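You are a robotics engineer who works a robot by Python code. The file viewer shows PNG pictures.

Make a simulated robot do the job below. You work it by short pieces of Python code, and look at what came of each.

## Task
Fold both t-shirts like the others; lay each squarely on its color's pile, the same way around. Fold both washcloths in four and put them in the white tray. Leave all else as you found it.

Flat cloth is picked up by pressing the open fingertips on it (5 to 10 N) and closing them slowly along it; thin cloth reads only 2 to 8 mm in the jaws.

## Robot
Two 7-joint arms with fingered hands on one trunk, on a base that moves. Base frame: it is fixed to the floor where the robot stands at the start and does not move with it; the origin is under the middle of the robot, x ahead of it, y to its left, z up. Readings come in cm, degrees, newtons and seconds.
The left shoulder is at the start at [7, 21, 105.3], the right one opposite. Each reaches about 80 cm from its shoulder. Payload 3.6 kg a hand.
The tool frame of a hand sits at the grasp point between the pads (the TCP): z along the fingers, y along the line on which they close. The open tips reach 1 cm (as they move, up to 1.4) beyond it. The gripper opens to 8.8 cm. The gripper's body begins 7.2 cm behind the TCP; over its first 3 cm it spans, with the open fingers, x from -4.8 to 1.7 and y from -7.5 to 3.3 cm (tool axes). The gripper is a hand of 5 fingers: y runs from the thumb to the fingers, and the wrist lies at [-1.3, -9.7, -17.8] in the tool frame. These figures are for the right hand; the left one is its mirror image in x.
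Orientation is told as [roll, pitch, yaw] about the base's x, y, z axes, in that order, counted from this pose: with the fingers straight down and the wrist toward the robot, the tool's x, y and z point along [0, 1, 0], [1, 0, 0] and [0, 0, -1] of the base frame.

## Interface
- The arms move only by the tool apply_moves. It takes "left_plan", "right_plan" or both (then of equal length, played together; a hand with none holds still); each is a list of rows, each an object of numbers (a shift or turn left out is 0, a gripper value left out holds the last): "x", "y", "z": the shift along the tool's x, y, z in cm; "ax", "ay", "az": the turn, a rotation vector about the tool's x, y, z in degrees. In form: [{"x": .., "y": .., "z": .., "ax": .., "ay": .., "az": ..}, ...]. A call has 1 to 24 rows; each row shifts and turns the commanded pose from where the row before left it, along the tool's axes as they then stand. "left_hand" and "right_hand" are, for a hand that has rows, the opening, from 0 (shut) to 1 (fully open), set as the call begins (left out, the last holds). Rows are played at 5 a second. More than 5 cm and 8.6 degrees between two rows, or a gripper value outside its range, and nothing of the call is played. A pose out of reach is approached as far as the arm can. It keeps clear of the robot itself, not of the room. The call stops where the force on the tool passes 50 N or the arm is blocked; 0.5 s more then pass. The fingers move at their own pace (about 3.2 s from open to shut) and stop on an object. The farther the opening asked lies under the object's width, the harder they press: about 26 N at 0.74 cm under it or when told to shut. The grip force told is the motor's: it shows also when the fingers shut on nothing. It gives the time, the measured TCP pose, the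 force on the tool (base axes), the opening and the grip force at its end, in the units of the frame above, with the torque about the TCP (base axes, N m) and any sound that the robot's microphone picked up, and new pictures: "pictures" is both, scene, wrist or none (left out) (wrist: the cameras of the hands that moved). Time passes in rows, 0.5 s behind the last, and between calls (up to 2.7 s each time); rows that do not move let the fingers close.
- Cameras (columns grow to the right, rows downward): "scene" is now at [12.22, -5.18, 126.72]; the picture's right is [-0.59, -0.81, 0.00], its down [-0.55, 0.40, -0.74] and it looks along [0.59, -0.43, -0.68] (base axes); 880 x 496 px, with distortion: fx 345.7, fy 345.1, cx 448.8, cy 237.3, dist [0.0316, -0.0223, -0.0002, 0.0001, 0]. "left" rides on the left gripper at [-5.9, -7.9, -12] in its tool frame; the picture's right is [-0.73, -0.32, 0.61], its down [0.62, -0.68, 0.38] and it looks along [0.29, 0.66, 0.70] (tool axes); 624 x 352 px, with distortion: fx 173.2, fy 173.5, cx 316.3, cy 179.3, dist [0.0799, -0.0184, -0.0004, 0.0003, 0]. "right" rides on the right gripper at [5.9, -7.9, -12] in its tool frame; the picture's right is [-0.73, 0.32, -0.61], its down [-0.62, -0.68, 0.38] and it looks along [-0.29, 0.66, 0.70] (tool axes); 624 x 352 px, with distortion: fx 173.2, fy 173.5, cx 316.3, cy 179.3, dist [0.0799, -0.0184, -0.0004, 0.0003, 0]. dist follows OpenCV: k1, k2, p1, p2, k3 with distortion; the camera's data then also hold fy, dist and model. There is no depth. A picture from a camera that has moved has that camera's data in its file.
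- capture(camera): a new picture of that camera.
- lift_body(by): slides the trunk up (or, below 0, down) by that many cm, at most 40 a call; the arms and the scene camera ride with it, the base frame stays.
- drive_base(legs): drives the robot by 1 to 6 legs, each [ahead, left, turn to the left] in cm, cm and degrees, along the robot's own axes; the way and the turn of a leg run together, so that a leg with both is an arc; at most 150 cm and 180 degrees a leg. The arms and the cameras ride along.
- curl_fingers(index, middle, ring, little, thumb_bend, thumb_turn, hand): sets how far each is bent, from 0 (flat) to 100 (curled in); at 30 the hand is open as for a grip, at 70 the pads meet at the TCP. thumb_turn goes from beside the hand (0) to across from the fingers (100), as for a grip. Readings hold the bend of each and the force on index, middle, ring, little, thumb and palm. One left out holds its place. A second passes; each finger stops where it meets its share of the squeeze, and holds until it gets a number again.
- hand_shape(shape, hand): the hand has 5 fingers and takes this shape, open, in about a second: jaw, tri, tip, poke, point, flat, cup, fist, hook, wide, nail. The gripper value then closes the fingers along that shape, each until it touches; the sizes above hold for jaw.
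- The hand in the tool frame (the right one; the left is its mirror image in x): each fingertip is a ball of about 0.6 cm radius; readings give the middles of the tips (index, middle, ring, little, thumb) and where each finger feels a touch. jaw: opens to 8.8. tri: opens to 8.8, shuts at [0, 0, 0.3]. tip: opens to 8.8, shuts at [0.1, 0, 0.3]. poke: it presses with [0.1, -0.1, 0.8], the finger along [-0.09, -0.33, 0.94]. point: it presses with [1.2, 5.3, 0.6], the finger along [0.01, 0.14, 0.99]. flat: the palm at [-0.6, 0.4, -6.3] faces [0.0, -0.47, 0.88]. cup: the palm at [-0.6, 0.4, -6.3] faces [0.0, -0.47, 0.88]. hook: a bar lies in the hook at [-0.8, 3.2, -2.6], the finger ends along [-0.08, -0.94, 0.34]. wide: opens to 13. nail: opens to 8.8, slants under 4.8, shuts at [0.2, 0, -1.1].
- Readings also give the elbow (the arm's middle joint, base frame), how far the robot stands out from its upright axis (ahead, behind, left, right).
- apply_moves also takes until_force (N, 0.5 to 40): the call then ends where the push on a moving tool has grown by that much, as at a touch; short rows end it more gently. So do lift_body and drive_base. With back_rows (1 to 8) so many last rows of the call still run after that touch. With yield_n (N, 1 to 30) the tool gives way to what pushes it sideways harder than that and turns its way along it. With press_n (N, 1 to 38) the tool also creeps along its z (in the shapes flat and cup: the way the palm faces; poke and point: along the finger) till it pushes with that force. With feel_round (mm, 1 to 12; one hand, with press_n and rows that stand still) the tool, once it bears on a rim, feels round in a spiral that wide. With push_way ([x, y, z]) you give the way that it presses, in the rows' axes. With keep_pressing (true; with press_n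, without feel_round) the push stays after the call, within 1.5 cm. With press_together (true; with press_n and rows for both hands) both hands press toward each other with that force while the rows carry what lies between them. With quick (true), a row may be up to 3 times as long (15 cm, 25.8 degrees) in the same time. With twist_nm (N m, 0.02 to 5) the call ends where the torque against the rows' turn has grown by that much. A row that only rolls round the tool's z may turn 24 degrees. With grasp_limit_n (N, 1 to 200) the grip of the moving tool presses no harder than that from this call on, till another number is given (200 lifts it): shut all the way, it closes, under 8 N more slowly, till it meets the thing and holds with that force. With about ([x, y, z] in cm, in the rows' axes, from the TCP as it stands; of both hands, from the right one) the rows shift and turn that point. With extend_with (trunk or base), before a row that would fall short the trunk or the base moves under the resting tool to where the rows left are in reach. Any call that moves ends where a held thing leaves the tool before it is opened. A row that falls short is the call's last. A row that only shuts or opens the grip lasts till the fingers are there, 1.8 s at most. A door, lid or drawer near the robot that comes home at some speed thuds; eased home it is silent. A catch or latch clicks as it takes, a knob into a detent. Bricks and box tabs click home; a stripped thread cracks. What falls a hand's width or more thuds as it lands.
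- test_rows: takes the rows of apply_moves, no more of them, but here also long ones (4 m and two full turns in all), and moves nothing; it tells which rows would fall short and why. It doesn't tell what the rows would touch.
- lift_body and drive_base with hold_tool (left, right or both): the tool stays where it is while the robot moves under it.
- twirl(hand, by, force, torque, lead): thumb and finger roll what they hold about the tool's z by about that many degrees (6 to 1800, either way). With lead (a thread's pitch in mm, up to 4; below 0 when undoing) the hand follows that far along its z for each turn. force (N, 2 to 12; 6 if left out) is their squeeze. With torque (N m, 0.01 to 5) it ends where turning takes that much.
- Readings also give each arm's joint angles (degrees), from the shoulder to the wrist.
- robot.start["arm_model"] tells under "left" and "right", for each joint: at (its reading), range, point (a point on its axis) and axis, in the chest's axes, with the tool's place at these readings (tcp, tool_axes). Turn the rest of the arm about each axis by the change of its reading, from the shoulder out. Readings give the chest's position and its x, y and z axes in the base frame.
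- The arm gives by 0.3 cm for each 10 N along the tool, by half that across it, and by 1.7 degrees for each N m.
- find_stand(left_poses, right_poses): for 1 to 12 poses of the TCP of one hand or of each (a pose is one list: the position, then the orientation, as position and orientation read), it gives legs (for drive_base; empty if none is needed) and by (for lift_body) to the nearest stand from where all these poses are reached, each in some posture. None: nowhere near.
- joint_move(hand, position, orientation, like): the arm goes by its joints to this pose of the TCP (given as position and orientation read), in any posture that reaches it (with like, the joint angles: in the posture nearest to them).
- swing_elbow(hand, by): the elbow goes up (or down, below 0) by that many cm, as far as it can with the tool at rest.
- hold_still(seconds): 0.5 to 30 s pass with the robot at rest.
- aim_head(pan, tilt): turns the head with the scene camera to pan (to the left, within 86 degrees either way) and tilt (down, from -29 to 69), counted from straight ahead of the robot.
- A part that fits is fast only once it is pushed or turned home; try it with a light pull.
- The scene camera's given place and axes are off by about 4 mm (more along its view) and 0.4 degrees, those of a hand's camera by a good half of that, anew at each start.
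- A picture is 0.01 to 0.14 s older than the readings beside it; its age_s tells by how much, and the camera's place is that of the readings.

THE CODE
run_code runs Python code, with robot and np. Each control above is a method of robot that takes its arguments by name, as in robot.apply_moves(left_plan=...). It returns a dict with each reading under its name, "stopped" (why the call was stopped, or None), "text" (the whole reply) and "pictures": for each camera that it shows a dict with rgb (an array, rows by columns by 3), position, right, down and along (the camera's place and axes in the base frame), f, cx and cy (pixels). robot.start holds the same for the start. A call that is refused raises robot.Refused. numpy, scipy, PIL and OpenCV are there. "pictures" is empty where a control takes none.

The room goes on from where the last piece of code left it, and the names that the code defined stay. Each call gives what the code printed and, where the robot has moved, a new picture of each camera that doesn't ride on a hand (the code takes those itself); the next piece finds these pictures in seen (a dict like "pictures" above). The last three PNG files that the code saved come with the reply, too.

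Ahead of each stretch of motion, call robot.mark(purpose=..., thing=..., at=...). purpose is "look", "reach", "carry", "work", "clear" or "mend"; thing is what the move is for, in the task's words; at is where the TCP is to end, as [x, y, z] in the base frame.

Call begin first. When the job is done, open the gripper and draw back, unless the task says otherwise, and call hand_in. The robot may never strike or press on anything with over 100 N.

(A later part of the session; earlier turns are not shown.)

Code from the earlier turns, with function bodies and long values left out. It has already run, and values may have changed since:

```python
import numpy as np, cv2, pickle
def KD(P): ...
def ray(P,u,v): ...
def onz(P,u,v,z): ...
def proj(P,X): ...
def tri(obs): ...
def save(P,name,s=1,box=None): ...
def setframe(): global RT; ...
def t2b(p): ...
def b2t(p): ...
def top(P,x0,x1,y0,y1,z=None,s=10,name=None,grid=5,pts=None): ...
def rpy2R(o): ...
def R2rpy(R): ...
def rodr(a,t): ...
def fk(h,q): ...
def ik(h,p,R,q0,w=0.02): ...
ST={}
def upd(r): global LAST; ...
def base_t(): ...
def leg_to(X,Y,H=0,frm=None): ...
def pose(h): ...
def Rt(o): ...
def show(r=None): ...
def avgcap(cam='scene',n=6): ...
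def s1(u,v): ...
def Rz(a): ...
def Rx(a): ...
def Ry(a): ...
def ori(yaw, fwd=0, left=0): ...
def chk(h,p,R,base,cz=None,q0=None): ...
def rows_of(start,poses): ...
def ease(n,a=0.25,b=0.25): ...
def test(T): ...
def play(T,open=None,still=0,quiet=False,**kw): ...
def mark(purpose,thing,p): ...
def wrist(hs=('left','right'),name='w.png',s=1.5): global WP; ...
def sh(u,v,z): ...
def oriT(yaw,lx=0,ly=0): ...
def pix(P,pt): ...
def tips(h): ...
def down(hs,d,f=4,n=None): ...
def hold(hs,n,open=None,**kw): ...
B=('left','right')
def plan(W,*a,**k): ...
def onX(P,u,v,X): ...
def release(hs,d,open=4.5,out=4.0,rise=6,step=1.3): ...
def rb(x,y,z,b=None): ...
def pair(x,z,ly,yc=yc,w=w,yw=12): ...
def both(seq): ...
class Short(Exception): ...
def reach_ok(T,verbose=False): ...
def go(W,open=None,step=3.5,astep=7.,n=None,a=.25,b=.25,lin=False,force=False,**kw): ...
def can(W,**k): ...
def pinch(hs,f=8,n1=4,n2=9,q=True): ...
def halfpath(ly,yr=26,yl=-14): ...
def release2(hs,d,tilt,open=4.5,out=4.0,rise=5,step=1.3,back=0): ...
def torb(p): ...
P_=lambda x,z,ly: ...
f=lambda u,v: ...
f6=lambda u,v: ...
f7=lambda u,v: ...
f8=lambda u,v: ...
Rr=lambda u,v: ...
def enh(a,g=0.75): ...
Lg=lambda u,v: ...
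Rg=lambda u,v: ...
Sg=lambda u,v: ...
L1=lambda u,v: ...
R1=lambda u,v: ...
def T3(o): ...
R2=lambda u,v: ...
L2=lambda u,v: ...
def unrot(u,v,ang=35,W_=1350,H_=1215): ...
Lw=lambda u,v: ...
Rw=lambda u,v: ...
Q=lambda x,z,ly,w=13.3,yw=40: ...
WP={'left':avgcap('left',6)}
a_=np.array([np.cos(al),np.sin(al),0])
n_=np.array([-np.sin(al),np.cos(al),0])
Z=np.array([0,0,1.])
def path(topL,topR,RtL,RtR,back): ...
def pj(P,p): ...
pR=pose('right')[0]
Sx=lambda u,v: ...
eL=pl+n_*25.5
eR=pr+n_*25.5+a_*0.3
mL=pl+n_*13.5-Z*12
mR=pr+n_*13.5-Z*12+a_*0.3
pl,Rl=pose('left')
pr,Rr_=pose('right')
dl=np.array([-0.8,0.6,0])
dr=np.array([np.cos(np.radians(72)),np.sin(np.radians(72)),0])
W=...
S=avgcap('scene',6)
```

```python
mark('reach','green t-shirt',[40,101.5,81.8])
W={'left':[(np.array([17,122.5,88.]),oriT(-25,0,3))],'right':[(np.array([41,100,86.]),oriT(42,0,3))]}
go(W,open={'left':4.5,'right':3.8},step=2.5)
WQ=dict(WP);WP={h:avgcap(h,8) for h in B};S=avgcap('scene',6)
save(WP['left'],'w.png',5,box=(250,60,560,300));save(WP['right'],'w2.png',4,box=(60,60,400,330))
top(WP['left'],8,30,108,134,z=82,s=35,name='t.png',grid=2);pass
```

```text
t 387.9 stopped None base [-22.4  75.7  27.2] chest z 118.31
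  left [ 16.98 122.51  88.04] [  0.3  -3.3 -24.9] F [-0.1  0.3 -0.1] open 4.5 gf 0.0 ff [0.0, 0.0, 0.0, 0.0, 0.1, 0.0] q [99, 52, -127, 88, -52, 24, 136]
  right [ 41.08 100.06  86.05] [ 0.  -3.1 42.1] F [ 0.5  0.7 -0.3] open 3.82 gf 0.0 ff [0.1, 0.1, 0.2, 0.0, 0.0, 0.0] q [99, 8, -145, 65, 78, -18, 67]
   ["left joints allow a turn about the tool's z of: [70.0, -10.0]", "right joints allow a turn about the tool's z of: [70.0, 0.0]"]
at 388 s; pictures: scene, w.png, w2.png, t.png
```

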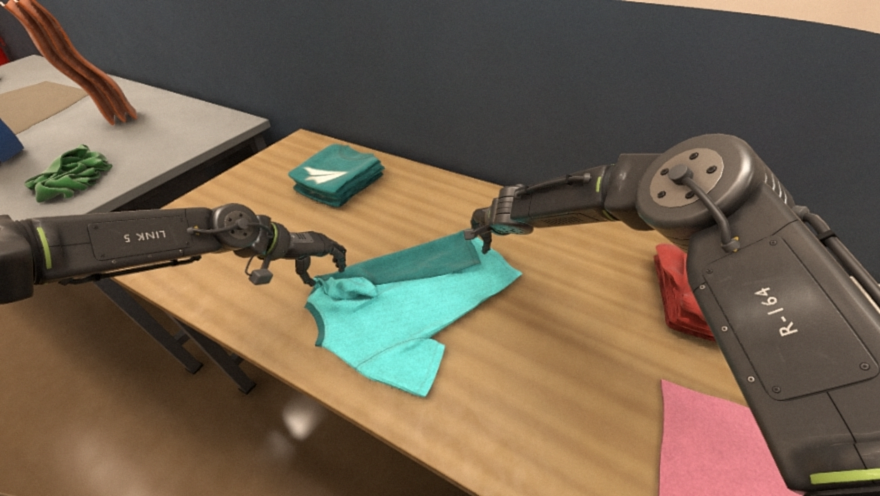

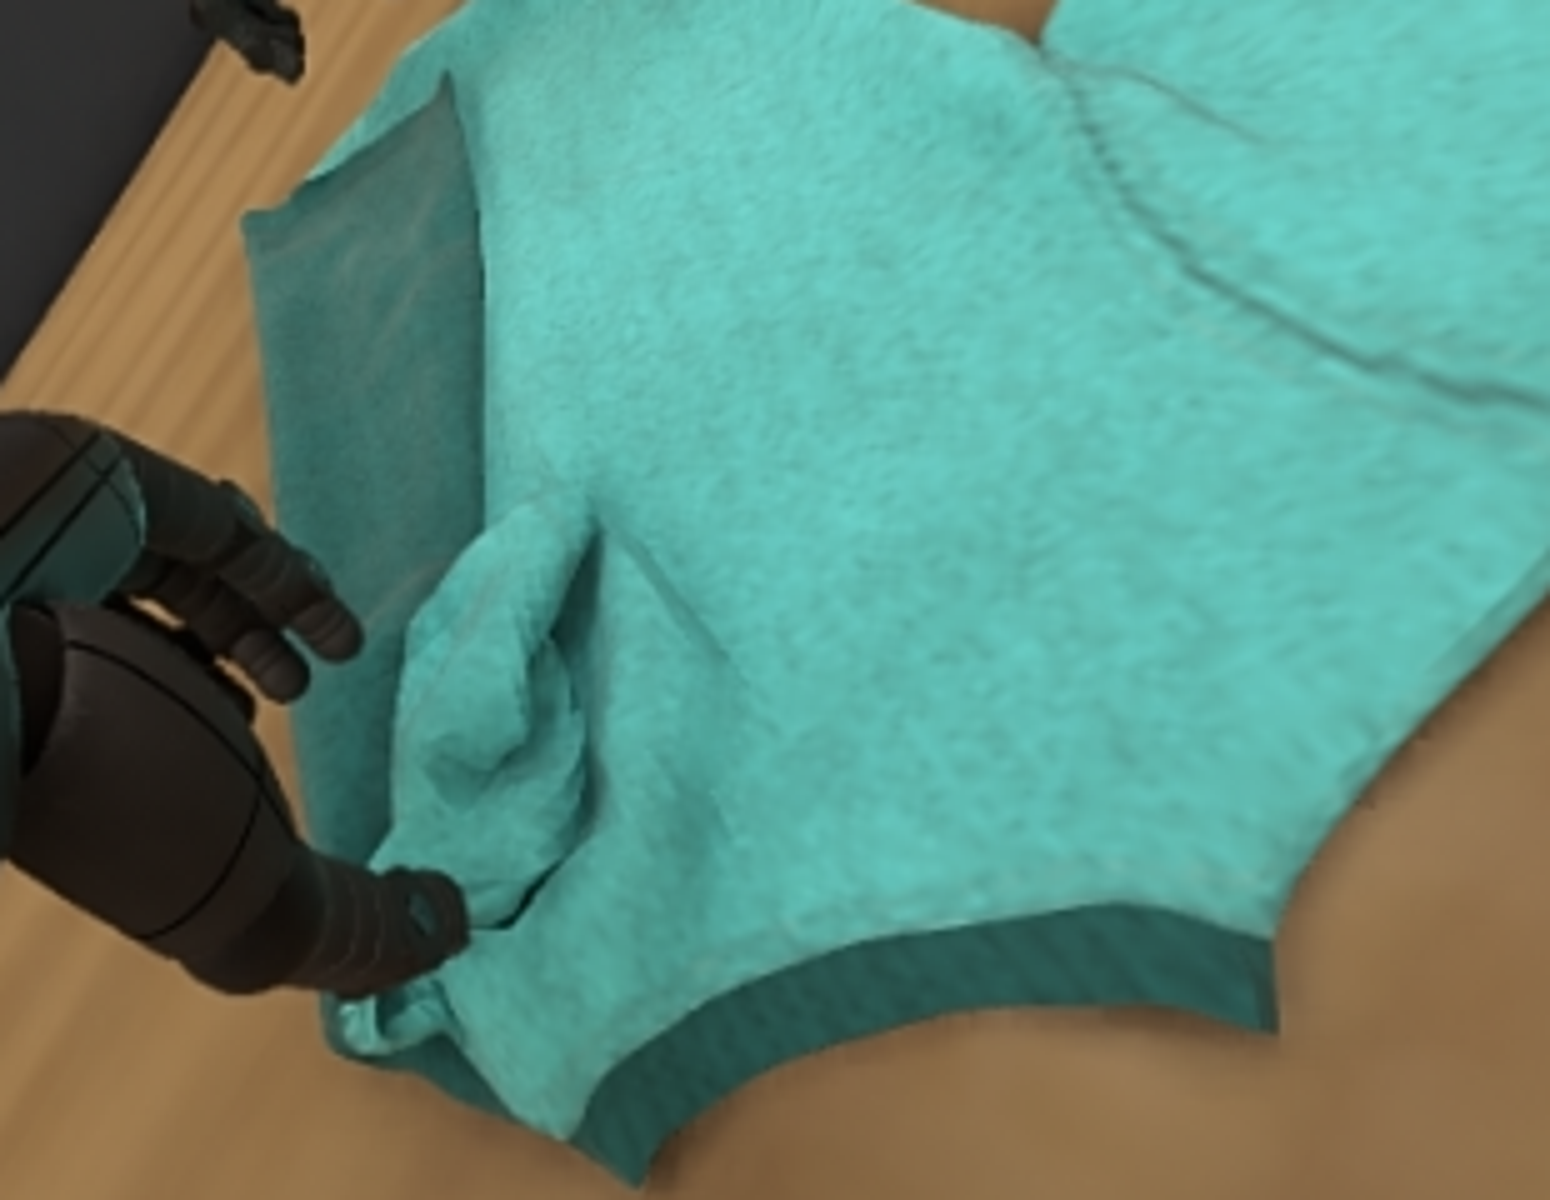

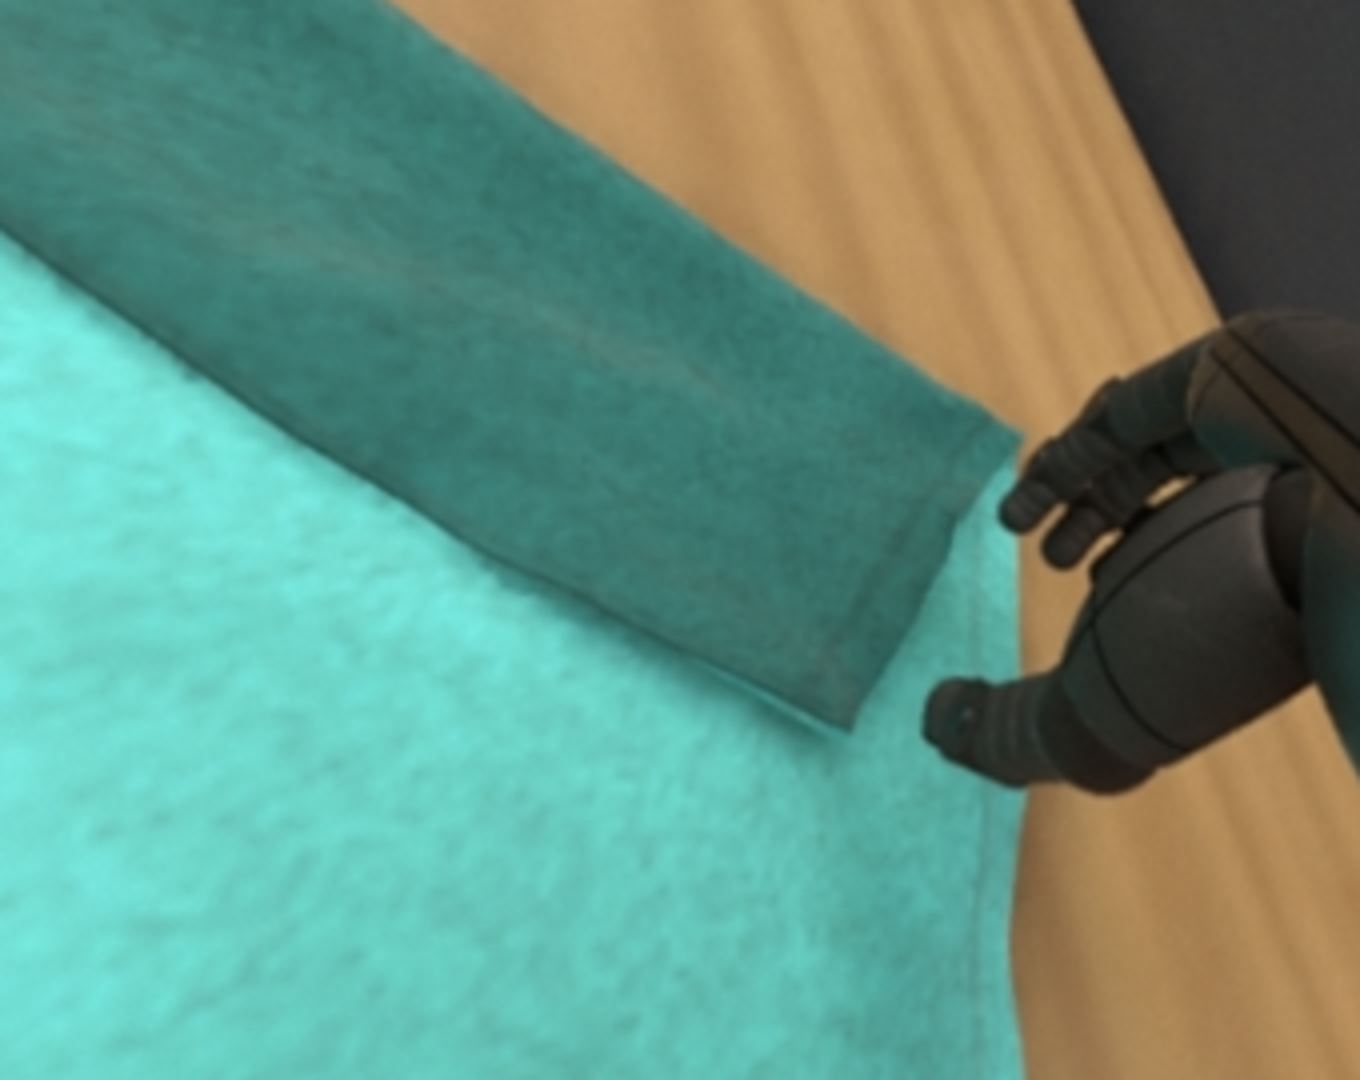

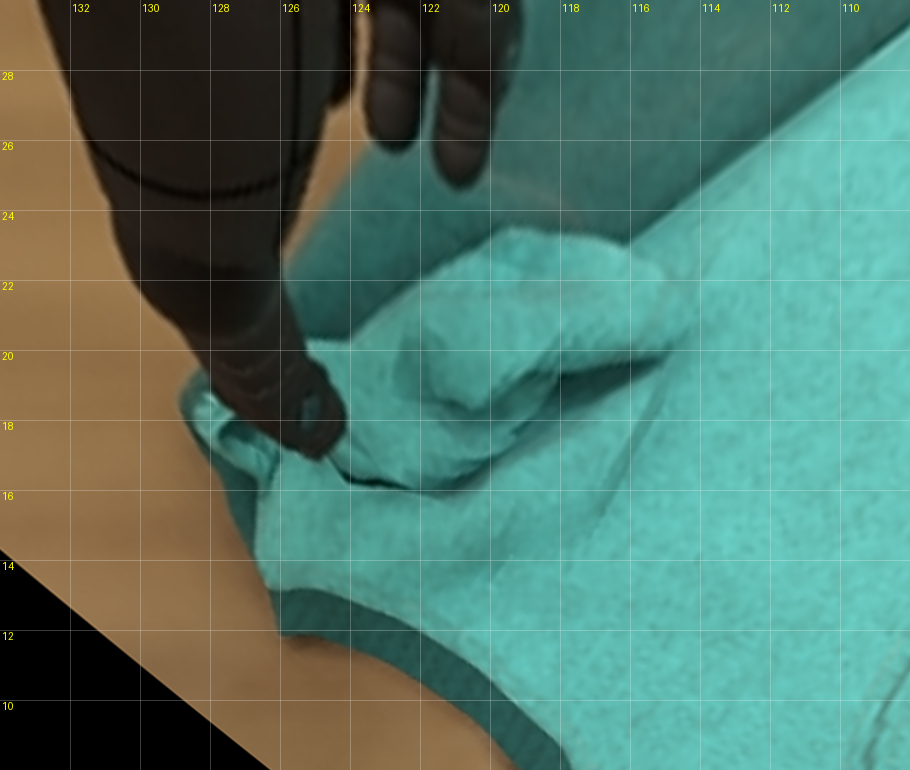

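```python
Lz=lambda u,v:(WP['left'],250+u/5,60+v/5);Rz_=lambda u,v:(WP['right'],60+u/4,60+v/4);Sx=lambda u,v:(S,270+u/3.5,160+v/3.5)
Lq=lambda u,v:(WQ['left'],u/1.5,v/1.5)
for k,o in dict(corner=[Rz_(852,732),Lz(447,72),Sx(736,362)],foldhem=[Rz_(1022,437),Lz(245,213),Sx(697,241)],
    lobe=[Lz(595,505),Sx(378,470),Lq(578,210)],apex=[Lz(490,770),Lq(553,278),Sx(290,455)],sh=[Lz(345,1040),Sx(152,425),Lq(521,348)],neckL=[Lz(640,1190),Sx(121,514),Lq(608,378)],neckR=[Lz(1278,1035),Sx(158,650),Lq(781,310)],armpit=[Lz(1042,45),Sx(565,622),Lq(692,84)]).items(): print(k,*T3(o))
save(enh(S['rgb']),'s.png',10,box=(295,255,395,325))
save(enh(WQ['left']['rgb']),'w.png',10,box=(330,125,430,255))
save(enh(WP['right']['rgb']),'w2.png',5,box=(0,0,200,160))
```

```text
corner [38.9 98.9 81.6] [0.25, 0.1, 0.23]
foldhem [ 47.8 105.9  81.9] [0.28, 0.08, 0.2]
lobe [ 20.9 114.3  81.4] [0.27, 0.44, 0.2]
apex [ 20.8 121.2  79.3] [0.56, 0.39, 0.3]
sh [ 17.8 128.   82.5] [0.21, 0.27, 0.17]
neckL [ 12.4 126.4  80.4] [0.19, 0.3, 0.12]
neckR [  6.9 118.4  80.6] [0.12, 0.2, 0.09]
armpit [ 17.9 100.1  80.5] [0.22, 0.3, 0.13]
at 388 s; pictures: s.png, w.png, w2.png
```

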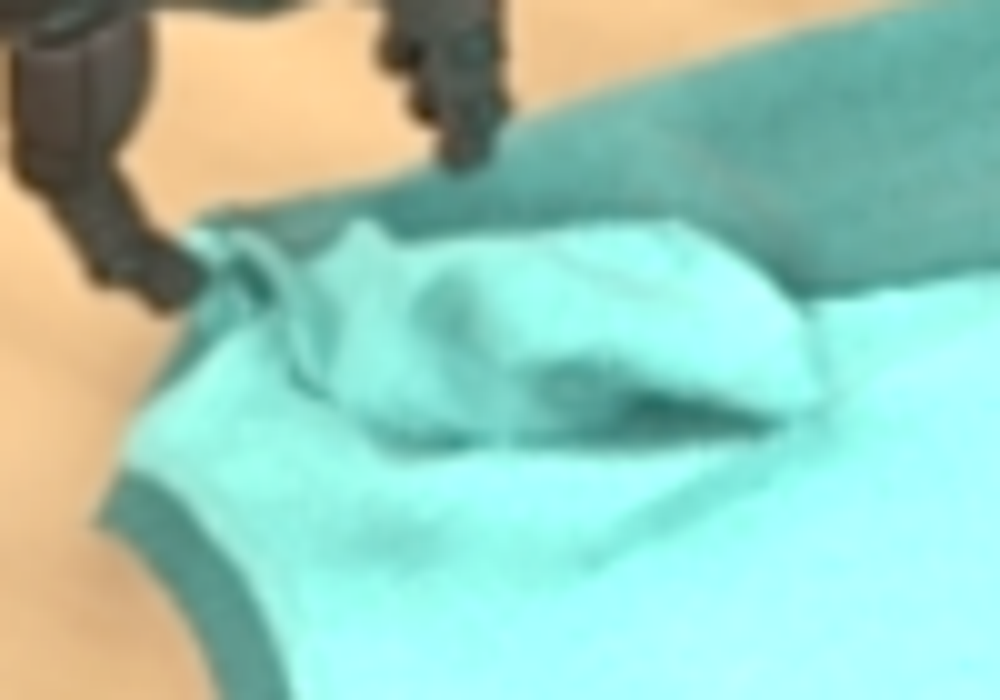

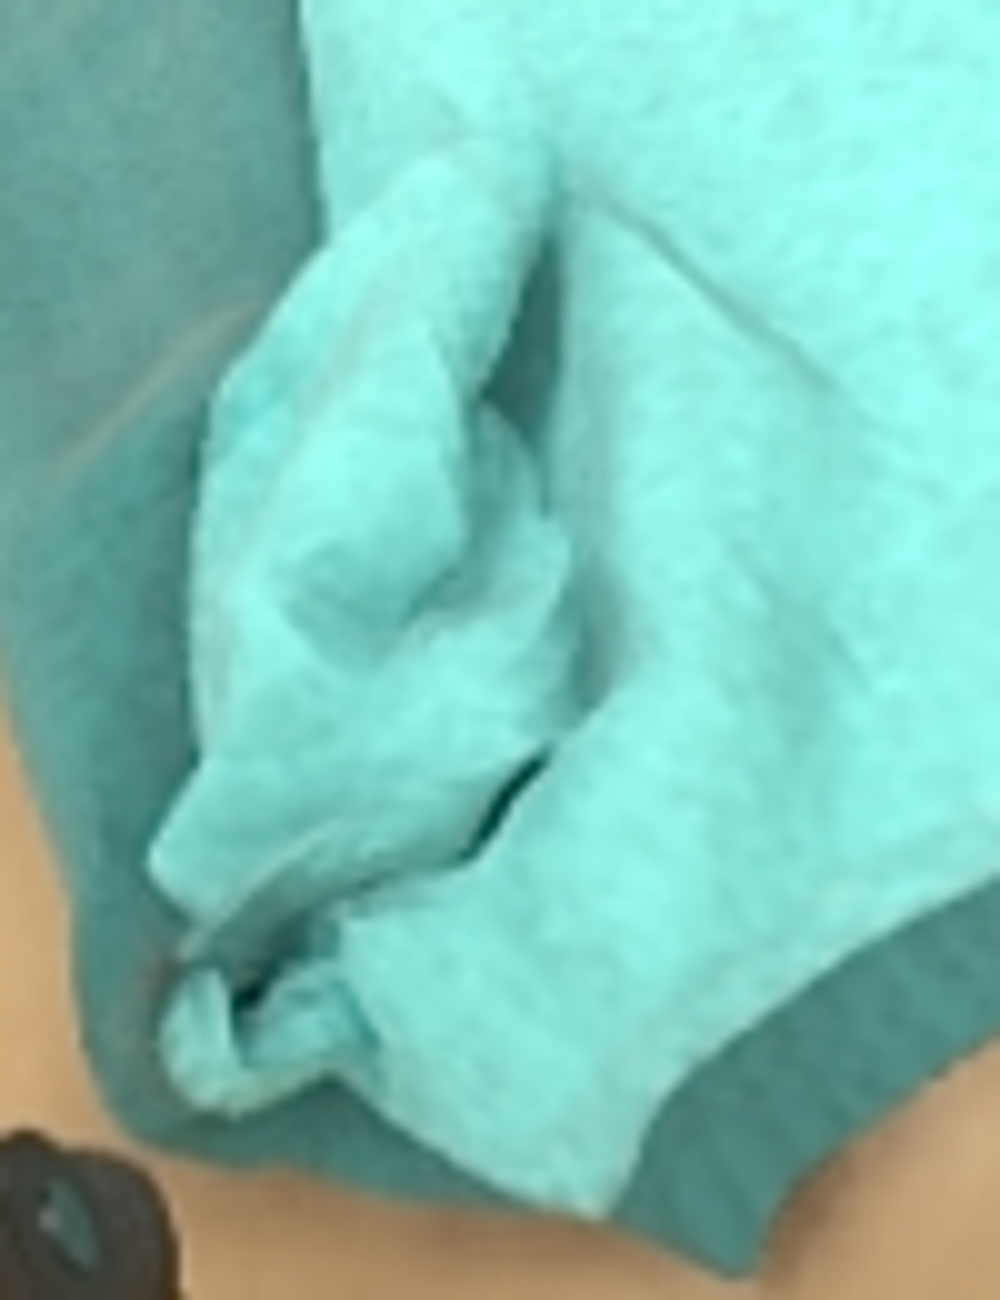

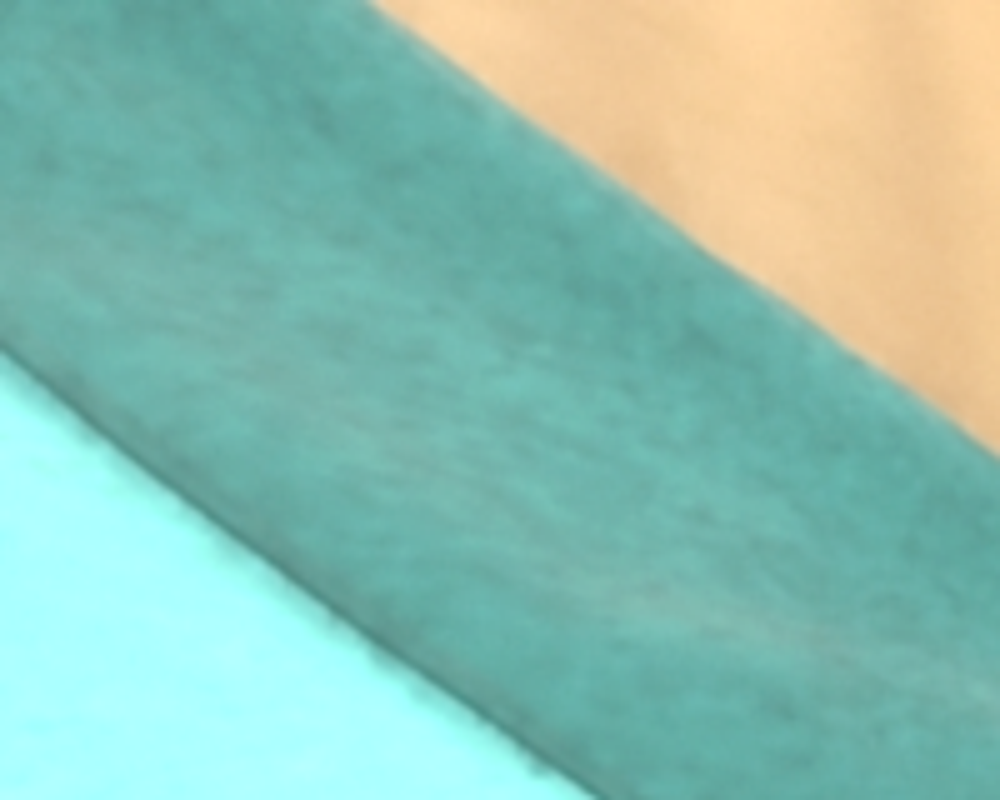

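```python
Sz=lambda u,v:(S,295+u/10,255+v/10);Lq2=lambda u,v:(WQ['left'],330+u/10,125+v/10)
for k,o in dict(tc=[Sz(362,218),Lq2(150,865),Lz(368,862)],bend=[Sz(680,222),Lq2(215,390),Lz(410,622)],notch=[Sz(392,240),Lq2(198,770),Lz(392,815)],low=[Sz(805,305),Lq2(410,175),Lz(510,508)],dent=[Sz(450,300),Lq2(350,620),Lz(455,775)],valley=[Sz(400,445),Lq2(480,850),Lz(515,922)]).items(): print(k,*T3(o))
```

```text
tc [ 20.5 125.7  81.6] [0.2, 0.3, 0.44]
bend [ 23.2 119.4  82.3] [0.02, 0.03, 0.05]
notch [ 20.  124.3  82.3] [0.16, 0.32, 0.45]
low [ 22.1 115.5  82.5] [0.28, 0.22, 0.06]
dent [ 19.  122.   82.6] [0.18, 0.14, 0.06]
valley [ 18.  123.9  78.5] [0.35, 0.42, 0.69]
at 388 s; pictures: none, as the robot has not moved
```

```python
r=upd(robot.drive_base(legs=[leg_to(-21.2,83,27)]));H=base_t()[2]
pS=np.array([20.3,122.6,82.3]);RS=oriT(25);pC=np.array([39.1,100.9,81.8]);RC=oriT(15)
go({'left':[(pS+Z*3,RS)],'right':[(pC+Z*2.2,RC)]},open={'left':4.2,'right':5.0},step=2.5)
WQ=dict(WP);WP={h:avgcap(h,8) for h in B};S=avgcap('scene',6)
def tipsT(h,dz=0):
    p,R=pose(h);return [p+R@np.array(t)-Z*dz for t in ST[h+'_fingertips']]
top(WP['left'],10,30,110,132,z=82.3,s=35,name='t.png',grid=2,pts=tipsT('left'))
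top(WP['right'],30,50,90,112,z=81.5,s=35,name='t2.png',grid=2,pts=tipsT('right'));save(S,'s.png',3.5,box=(270,180,620,440))
```

```text
9 rows: left hand would fall short: row 6, 7, 8 (row 6: joint 6, 7 at its end (1 is at the shoulder); short by 0.9 cm and 6.0 degrees; another posture of the arm reaches the last pose; with extend_with the robot looks for a place from which the rows are in reach)
Traceback (most recent call last):
  File "code112", line 3, in <module>
    go({'left':[(pS+Z*3,RS)],'right':[(pC+Z*2.2,RC)]},open={'left':4.2,'right':5.0},step=2.5)
    ~~^^^^^^^^^^^^^^^^^^^^^^^^^^^^^^^^^^^^^^^^^^^^^^^^^^^^^^^^^^^^^^^^^^^^^^^^^^^^^^^^^^^^^^^
  File "code53", line 12, in go
    if not reach_ok(T) and not force: raise Short('not played')
                                      ^^^^^^^^^^^^^^^^^^^^^^^^^
Short: not played
at 390 s; pictures: scene
```

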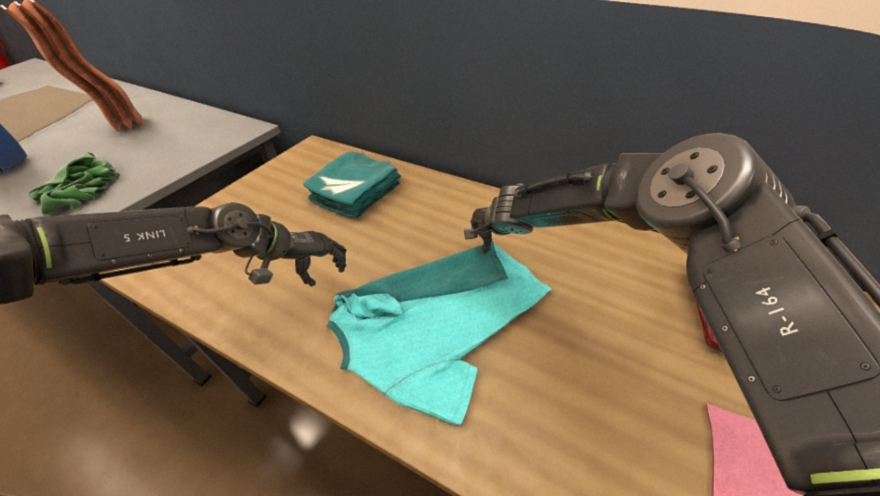

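```python
show()
print(ST['left_elbow'] if 'left_elbow' in ST else [k for k in ST if 'elbow' in k])
for RS_,mid in [(oriT(25),None),(oriT(25,0,10),None),(oriT(15,0,5),None),(oriT(10),None),(oriT(25),(np.array([19,127,88.]),oriT(-15,15,10))),(oriT(25),(np.array([19,127,88.]),oriT(-20,10,-8))),(oriT(25),(np.array([19,127,88.]),oriT(0,0,20))),(oriT(25,10,0),None)]:
    W={'left':([mid] if mid else [])+[(pS+Z*3,RS_)]}
    print(can(W,step=2.5))
```

```text
t 389.7 stopped None base [-21.5  82.6  26.7] chest z 118.31
  left [ 18.33 129.52  88.14] [ -0.   -3.3 -25.2] F [ 0.4 -0.   0. ] open 4.5 gf 0.1 ff [0.1, 0.1, 0.0, 0.0, 0.1, 0.0] q [99, 52, -127, 88, -51, 25, 136]
  right [ 42.28 106.92  86.13] [ 0.  -2.8 41.8] F [ 0.5  0.5 -0.6] open 3.82 gf 0.1 ff [0.0, 0.1, 0.1, 0.1, 0.1, 0.0] q [99, 8, -145, 64, 80, -18, 66]
[99.3, 105.4, 119.7]
9 rows: left hand would fall short: row 6, 7, 8 (row 6: joint 6, 7 at its end (1 is at the shoulder); short by 0.9 cm and 6.0 degrees; another posture of the arm reaches the last pose; with extend_with the robot looks for a place from which the rows are in reach)
False
9 rows: left hand would fall short: row 7, 8, 9 (row 7: joint 5, 7 at its end (1 is at the shoulder); short by 0.9 cm and 6.0 degrees; another posture of the arm reaches the last pose; with extend_with the robot looks for a place from which the rows are in reach)
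False
7 rows: left hand would fall short: row 6, 7 (row 6: joint 5, 6, 7 at its end (1 is at the shoulder); short by 0.3 cm and 2.0 degrees; another posture of the arm reaches the last pose; with extend_with the robot looks for a place from which the rows are in reach)
False
7 rows: left hand would fall short: row 6, 7 (row 6: joint 6, 7 at its end (1 is at the shoulder); short by 1.0 cm and 5.0 degrees; another posture of the arm reaches the last pose; with extend_with the robot looks for a place from which the rows are in reach)
False
11 rows: left hand would fall short: row 8, 9, 10 (row 8: joint 5, 6, 7 at its end (1 is at the shoulder); short by 0.7 cm and 5.0 degrees; another posture of the arm reaches the last pose; with extend_with the robot looks for a place from which the rows are in reach)
False
11 rows: left hand would fall short: row 6, 7, 8, 9 (row 6: joint 6, 7 at its end (1 is at the shoulder); short by 0.8 cm and 7.0 degrees; another posture of the arm reaches the last pose; with extend_with the robot looks for a place from which the rows are in reach)
False
11 rows: every row is in reach
True
9 rows: left hand would fall short: row 6, 7, 8 (row 6: joint 6, 7 at its end (1 is at the shoulder); short by 1.1 cm and 7.0 degrees; another posture of the arm reaches the last pose; with extend_with the robot looks for a place from which the rows are in reach)
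False
at 390 s; pictures: scene
```

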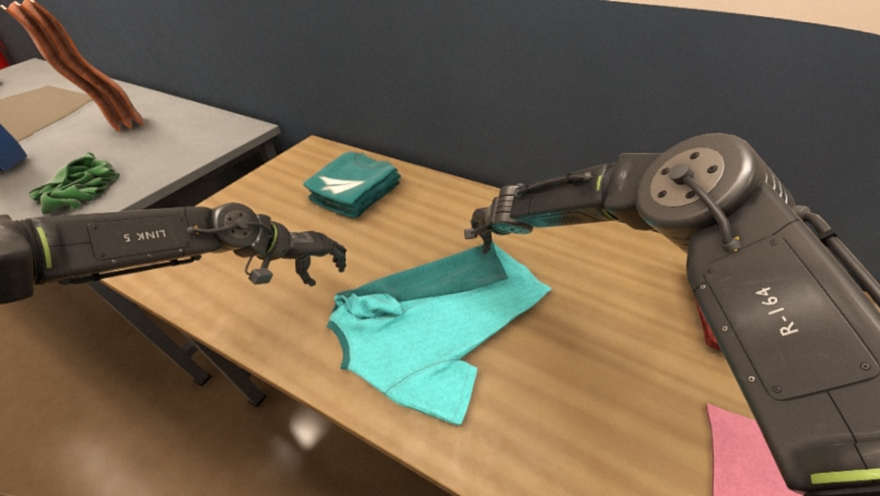

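```python
RS=oriT(22,0,3)
go({'left':[(np.array([19,127,88.]),oriT(0,0,20)),(pS+Z*3,RS)],'right':[(np.array([40.5,103.5,85.5]),oriT(28,0,2)),(pC+Z*2.2,RC)]},open={'left':4.2,'right':5.0},step=2.5)
WQ=dict(WP);WP={h:avgcap(h,8) for h in B};S=avgcap('scene',6)
def tipsT(h,dz=0):
    p,R=pose(h);return [p+R@np.array(t)-Z*dz for t in ST[h+'_fingertips']]
top(WP['left'],10,30,110,132,z=82.3,s=35,name='t.png',grid=2,pts=tipsT('left'))
top(WP['right'],30,50,90,112,z=81.5,s=35,name='t2.png',grid=2,pts=tipsT('right'));wrist()
```

```text
t 393.1 stopped None base [-21.5  82.6  26.7] chest z 118.36
  left [ 20.37 122.66  85.27] [-0.2 -3.1 22.1] F [-0.  -0.1  0.5] open 4.21 gf 0.0 ff [0.0, 0.0, 0.0, 0.0, 0.1, 0.0] q [105, 34, -142, 106, 32, -40, 107]
  right [ 39.04 100.93  83.93] [-0.3  0.  15.2] F [ 0.3  0.8 -0.5] open 4.81 gf 0.1 ff [0.1, 0.0, 0.1, 0.0, 0.0, 0.1] q [92, 20, -125, 81, 52, -52, 97]
   ["left joints allow a turn about the tool's z of: [30.0, -120.0]", "right joints allow a turn about the tool's z of: [70.0, -40.0]"]
at 393 s; pictures: scene, t.png, t2.png, w.png
```

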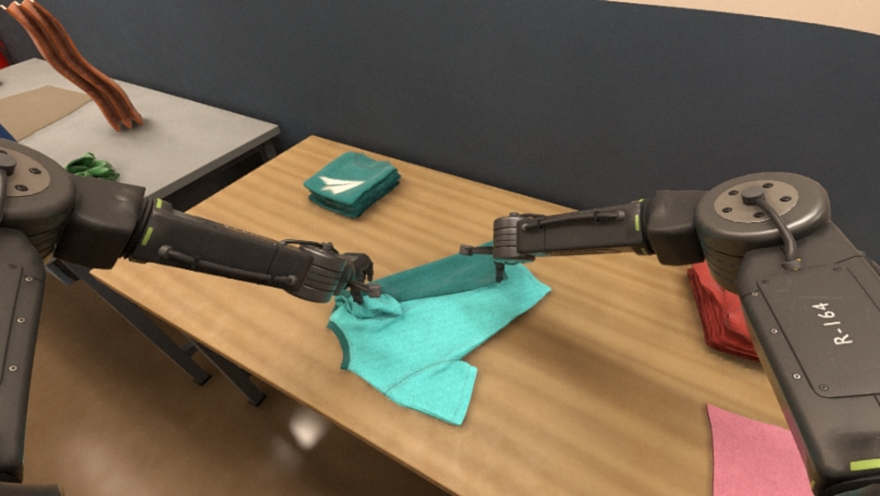

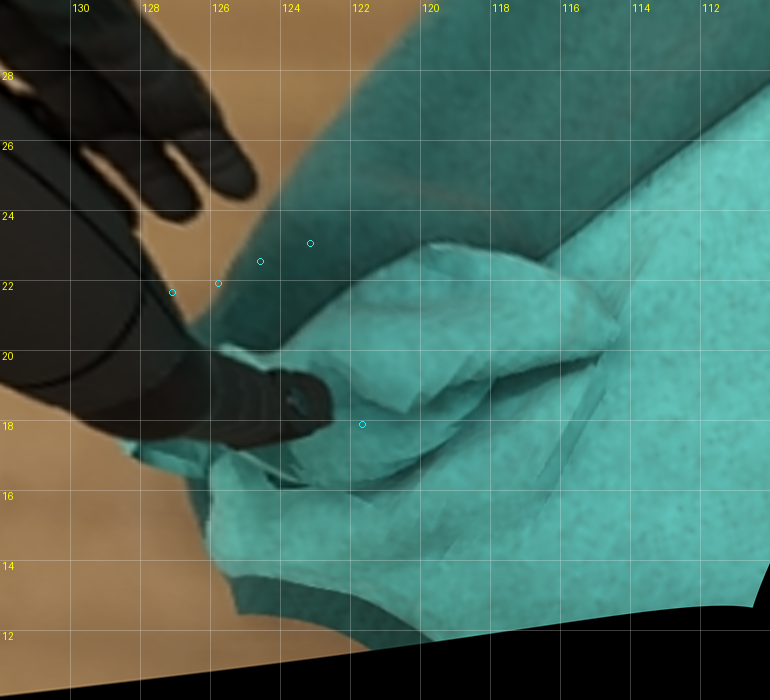

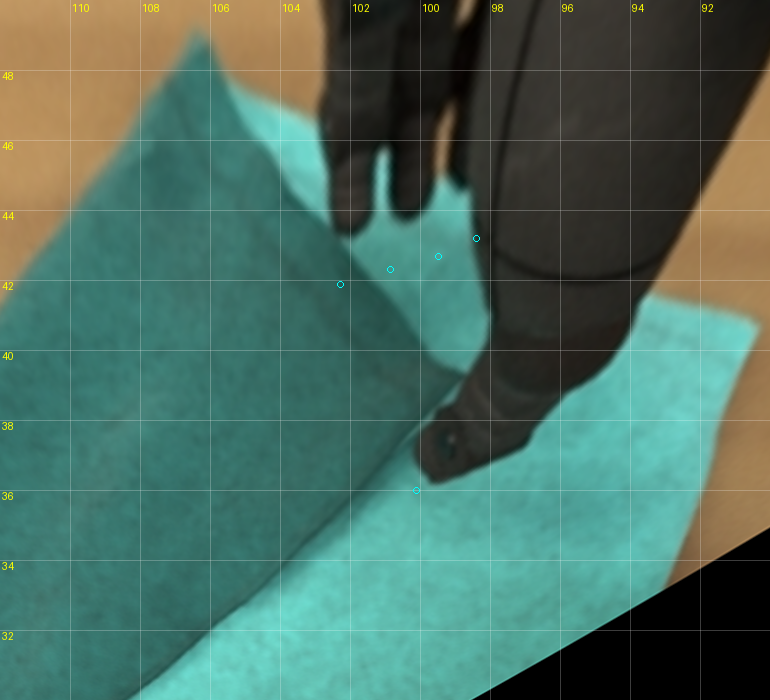

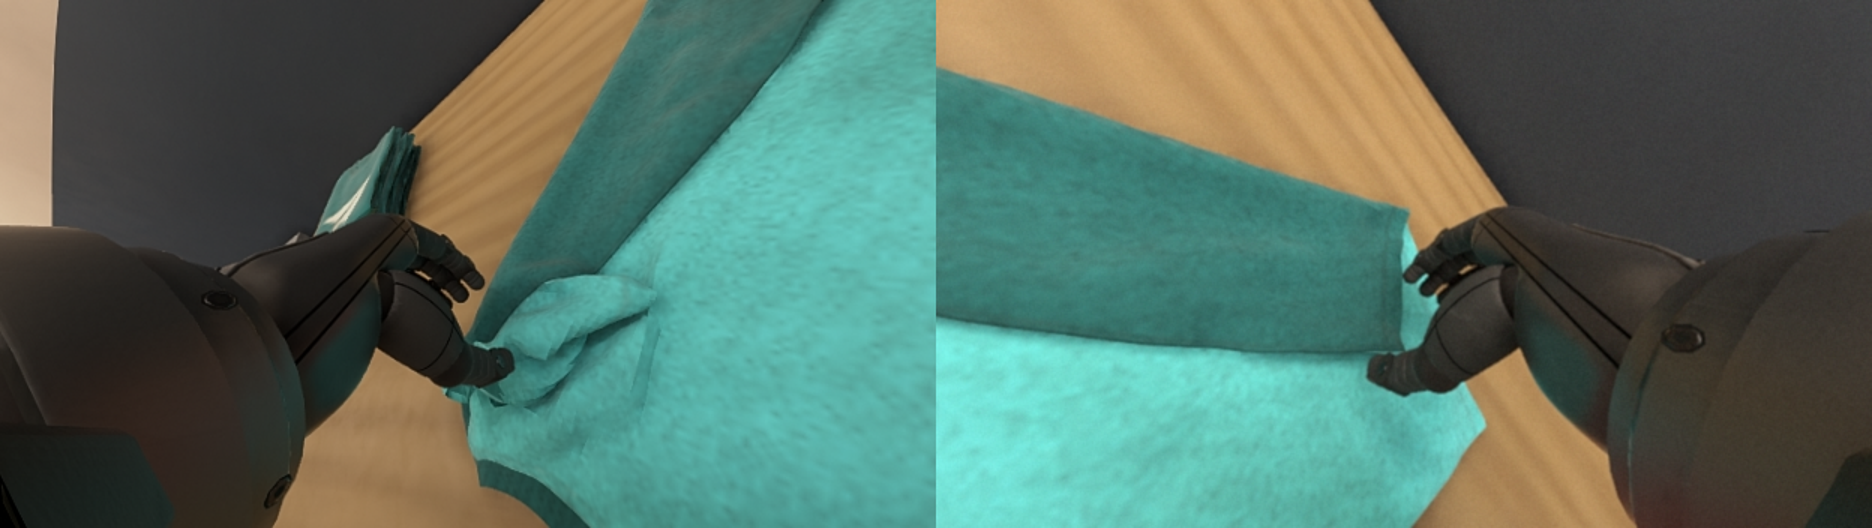

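```python
go({'left':[np.array([20.4,121.8,82.3])],'right':[np.array([39.5,101.1,81.8])]},n=3,quiet=True)
hold(B,10,open=0)
for h in B: print(ST[h+'_fingertips'])
wrist(name='w0.png')
mark('work','green t-shirt',[46.2,105.9,82.5])
go({'left':[np.array([20.2,120.5,86.])],'right':[np.array([41,103,85.5])]},step=1.3)
S=avgcap('scene',6);save(S,'s.png',3.5,box=(270,180,620,440));wrist()
```

```text
t 399.3 stopped None base [-21.5  82.6  26.7] chest z 118.24
  left [ 20.36 121.82  82.32] [-0.1 -3.  22.1] F [0.  0.2 0.6] open 0.0 gf 26.1 ff [0.0, 0.1, 0.1, 0.1, 0.0, 0.0] q [96, 35, -135, 104, 29, -44, 104]
  right [ 39.55 101.15  81.87] [-0.3  0.  15.2] F [ 0.4  0.3 -0.4] open 0.0 gf 26.0 ff [0.0, 0.0, 0.0, 0.1, 0.1, 0.0] q [87, 20, -122, 77, 50, -52, 95]
   ["left joints allow a turn about the tool's z of: [40.0, -120.0]", "right joints allow a turn about the tool's z of: [70.0, -40.0]"]
[[-0.59, 0.35, 0.35], [0.89, -0.05, 0.43], [2.27, -0.19, 0.15], [3.61, -0.01, -0.93], [-0.08, -0.7, 0.35]]
[[0.45, -0.17, 0.16], [-1.07, 0.49, 0.52], [-2.31, -0.14, 0.14], [-3.56, 0.05, -0.99], [-0.19, 0.22, 0.0]]
t 400.7 stopped None base [-21.5  82.6  26.7] chest z 117.95
  left [ 20.22 120.54  85.95] [-0.1 -3.  22.1] F [ 0.4 -0.1  0.1] open 0.0 gf 25.6 ff [0.0, 0.0, 0.1, 0.1, 0.1, 0.0] q [97, 40, -127, 109, 34, -50, 96]
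  right [ 41.03 103.04  85.47] [-0.3  0.1 15.2] F [ 0.8  0.2 -0.6] open 0.0 gf 26.1 ff [0.0, 0.0, 0.0, 0.0, 0.1, 0.0] q [91, 18, -120, 74, 57, -53, 89]
   ["left joints allow a turn about the tool's z of: [40.0, -120.0]", "right joints allow a turn about the tool's z of: [60.0, -40.0]"]
at 401 s; pictures: scene, w0.png, s.png, w.png
```

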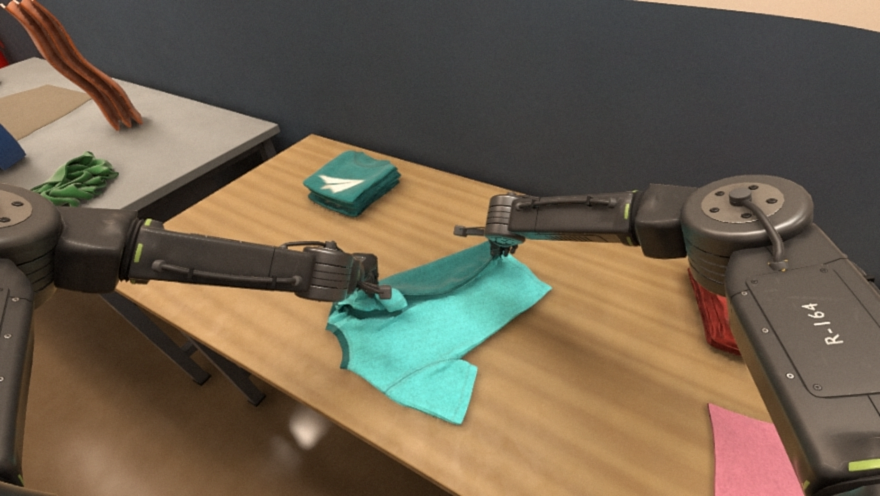

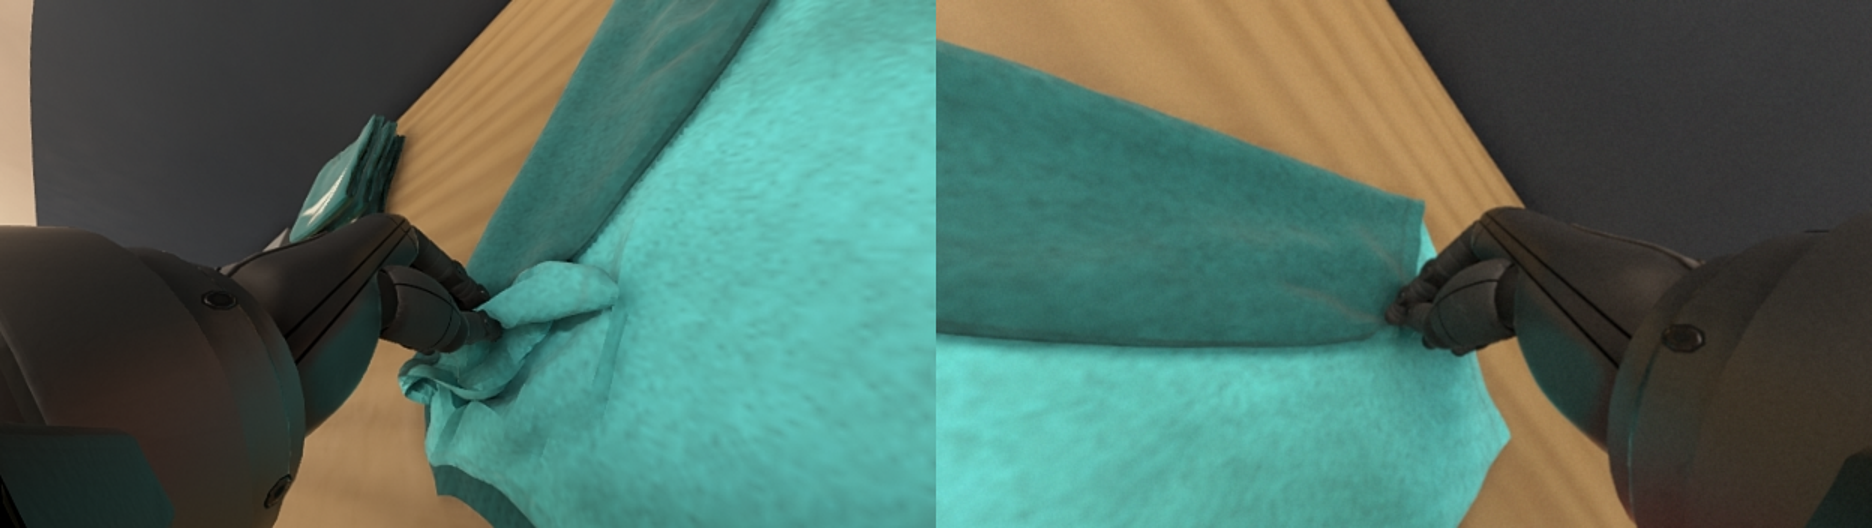

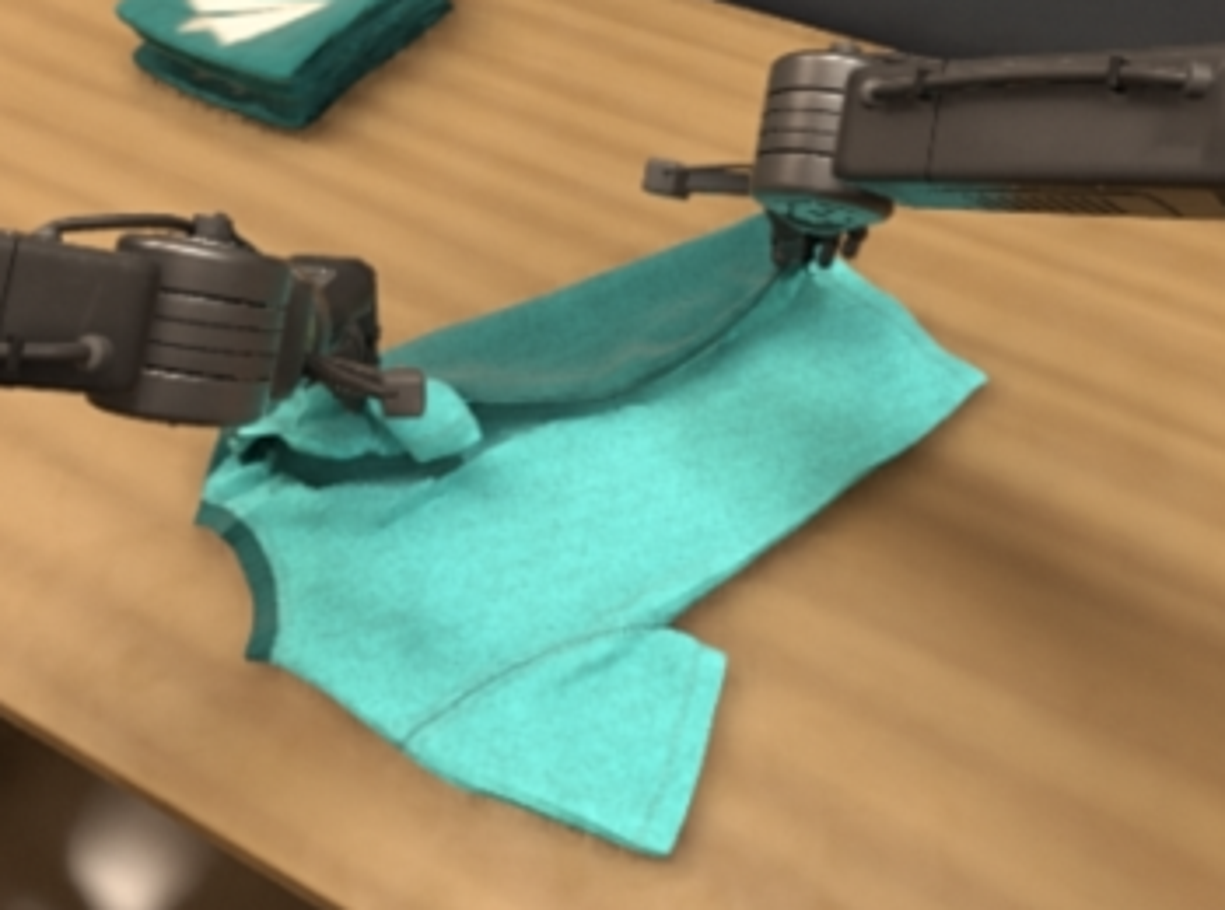

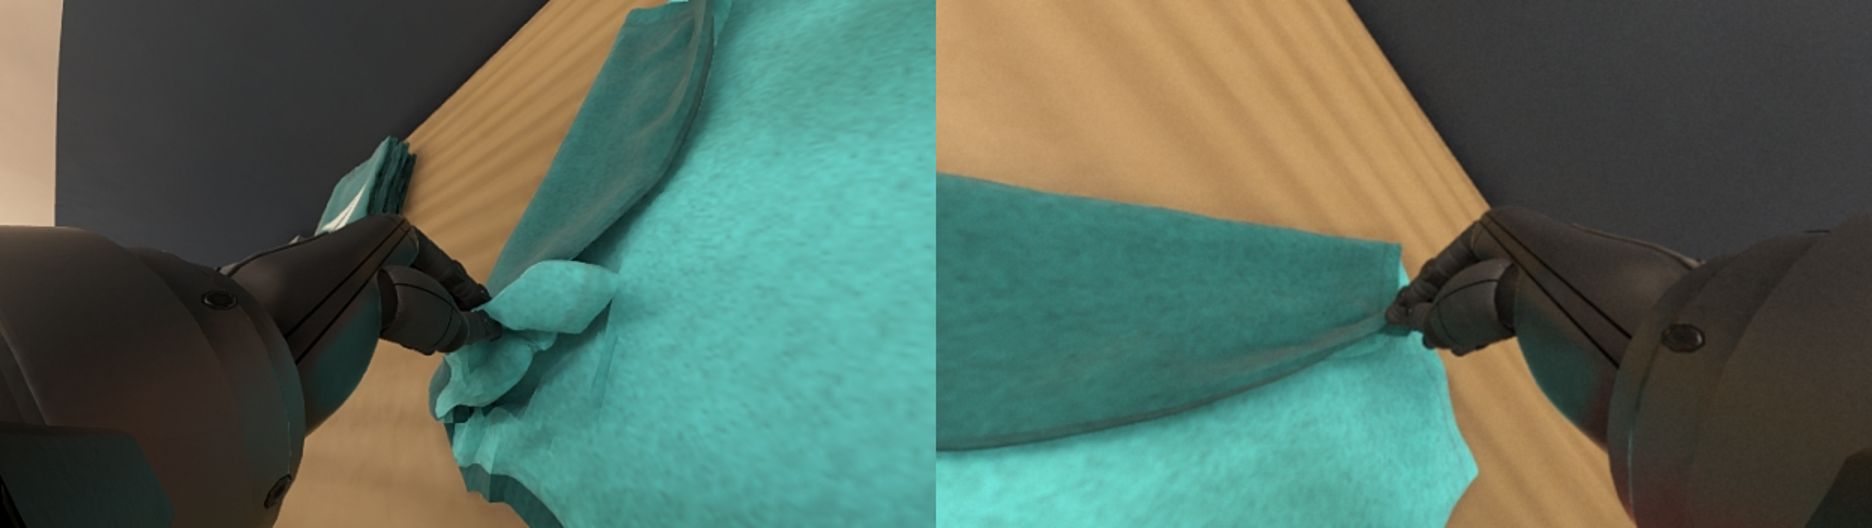

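```python
W1={'left':[(np.array([22,121.5,90.5]),oriT(18,0,8)),(np.array([23.8,123,93.]),oriT(15,0,10))],
    'right':[(np.array([45.5,108,86.8]),oriT(28,0,14)),(np.array([48.8,112.3,85.2]),oriT(36,0,25))]}
W2={'left':[(np.array([22,118.5,90.]),oriT(12,0,8)),(np.array([20,114,83.]),oriT(8,0,5))],
    'right':[(np.array([48,108.8,85.3]),oriT(32,0,20)),(np.array([46.6,105.6,82.8]),oriT(28,0,14))]}
print(can({h:W1[h]+W2[h] for h in B},step=1.6))
go(W1,step=1.6)
S=avgcap('scene',6);save(S,'s.png',3.5,box=(270,180,620,440));wrist()
```

```text
21 rows: every row is in reach
True
t 404.2 stopped None base [-21.5  82.6  26.7] chest z 118.32
  left [ 23.75 122.92  92.99] [ 0.3 -9.9 15.1] F [-0.  -0.7  0.1] open 0.0 gf 26.5 ff [0.0, 0.1, 0.1, 0.0, 0.0, 0.1] q [102, 44, -123, 107, 37, -44, 83]
  right [ 48.82 112.3   85.23] [  0.4 -25.   35.6] F [1.5 1.8 0.5] open 0.0 gf 26.3 ff [0.0, 0.1, 0.0, 0.1, 0.0, 0.0] q [76, 7, -113, 41, 19, -23, 93]
   ["left joints allow a turn about the tool's z of: [30.0, -120.0]", "right joints allow a turn about the tool's z of: [40.0, -30.0]"]
at 404 s; pictures: scene, s.png, w.png
```

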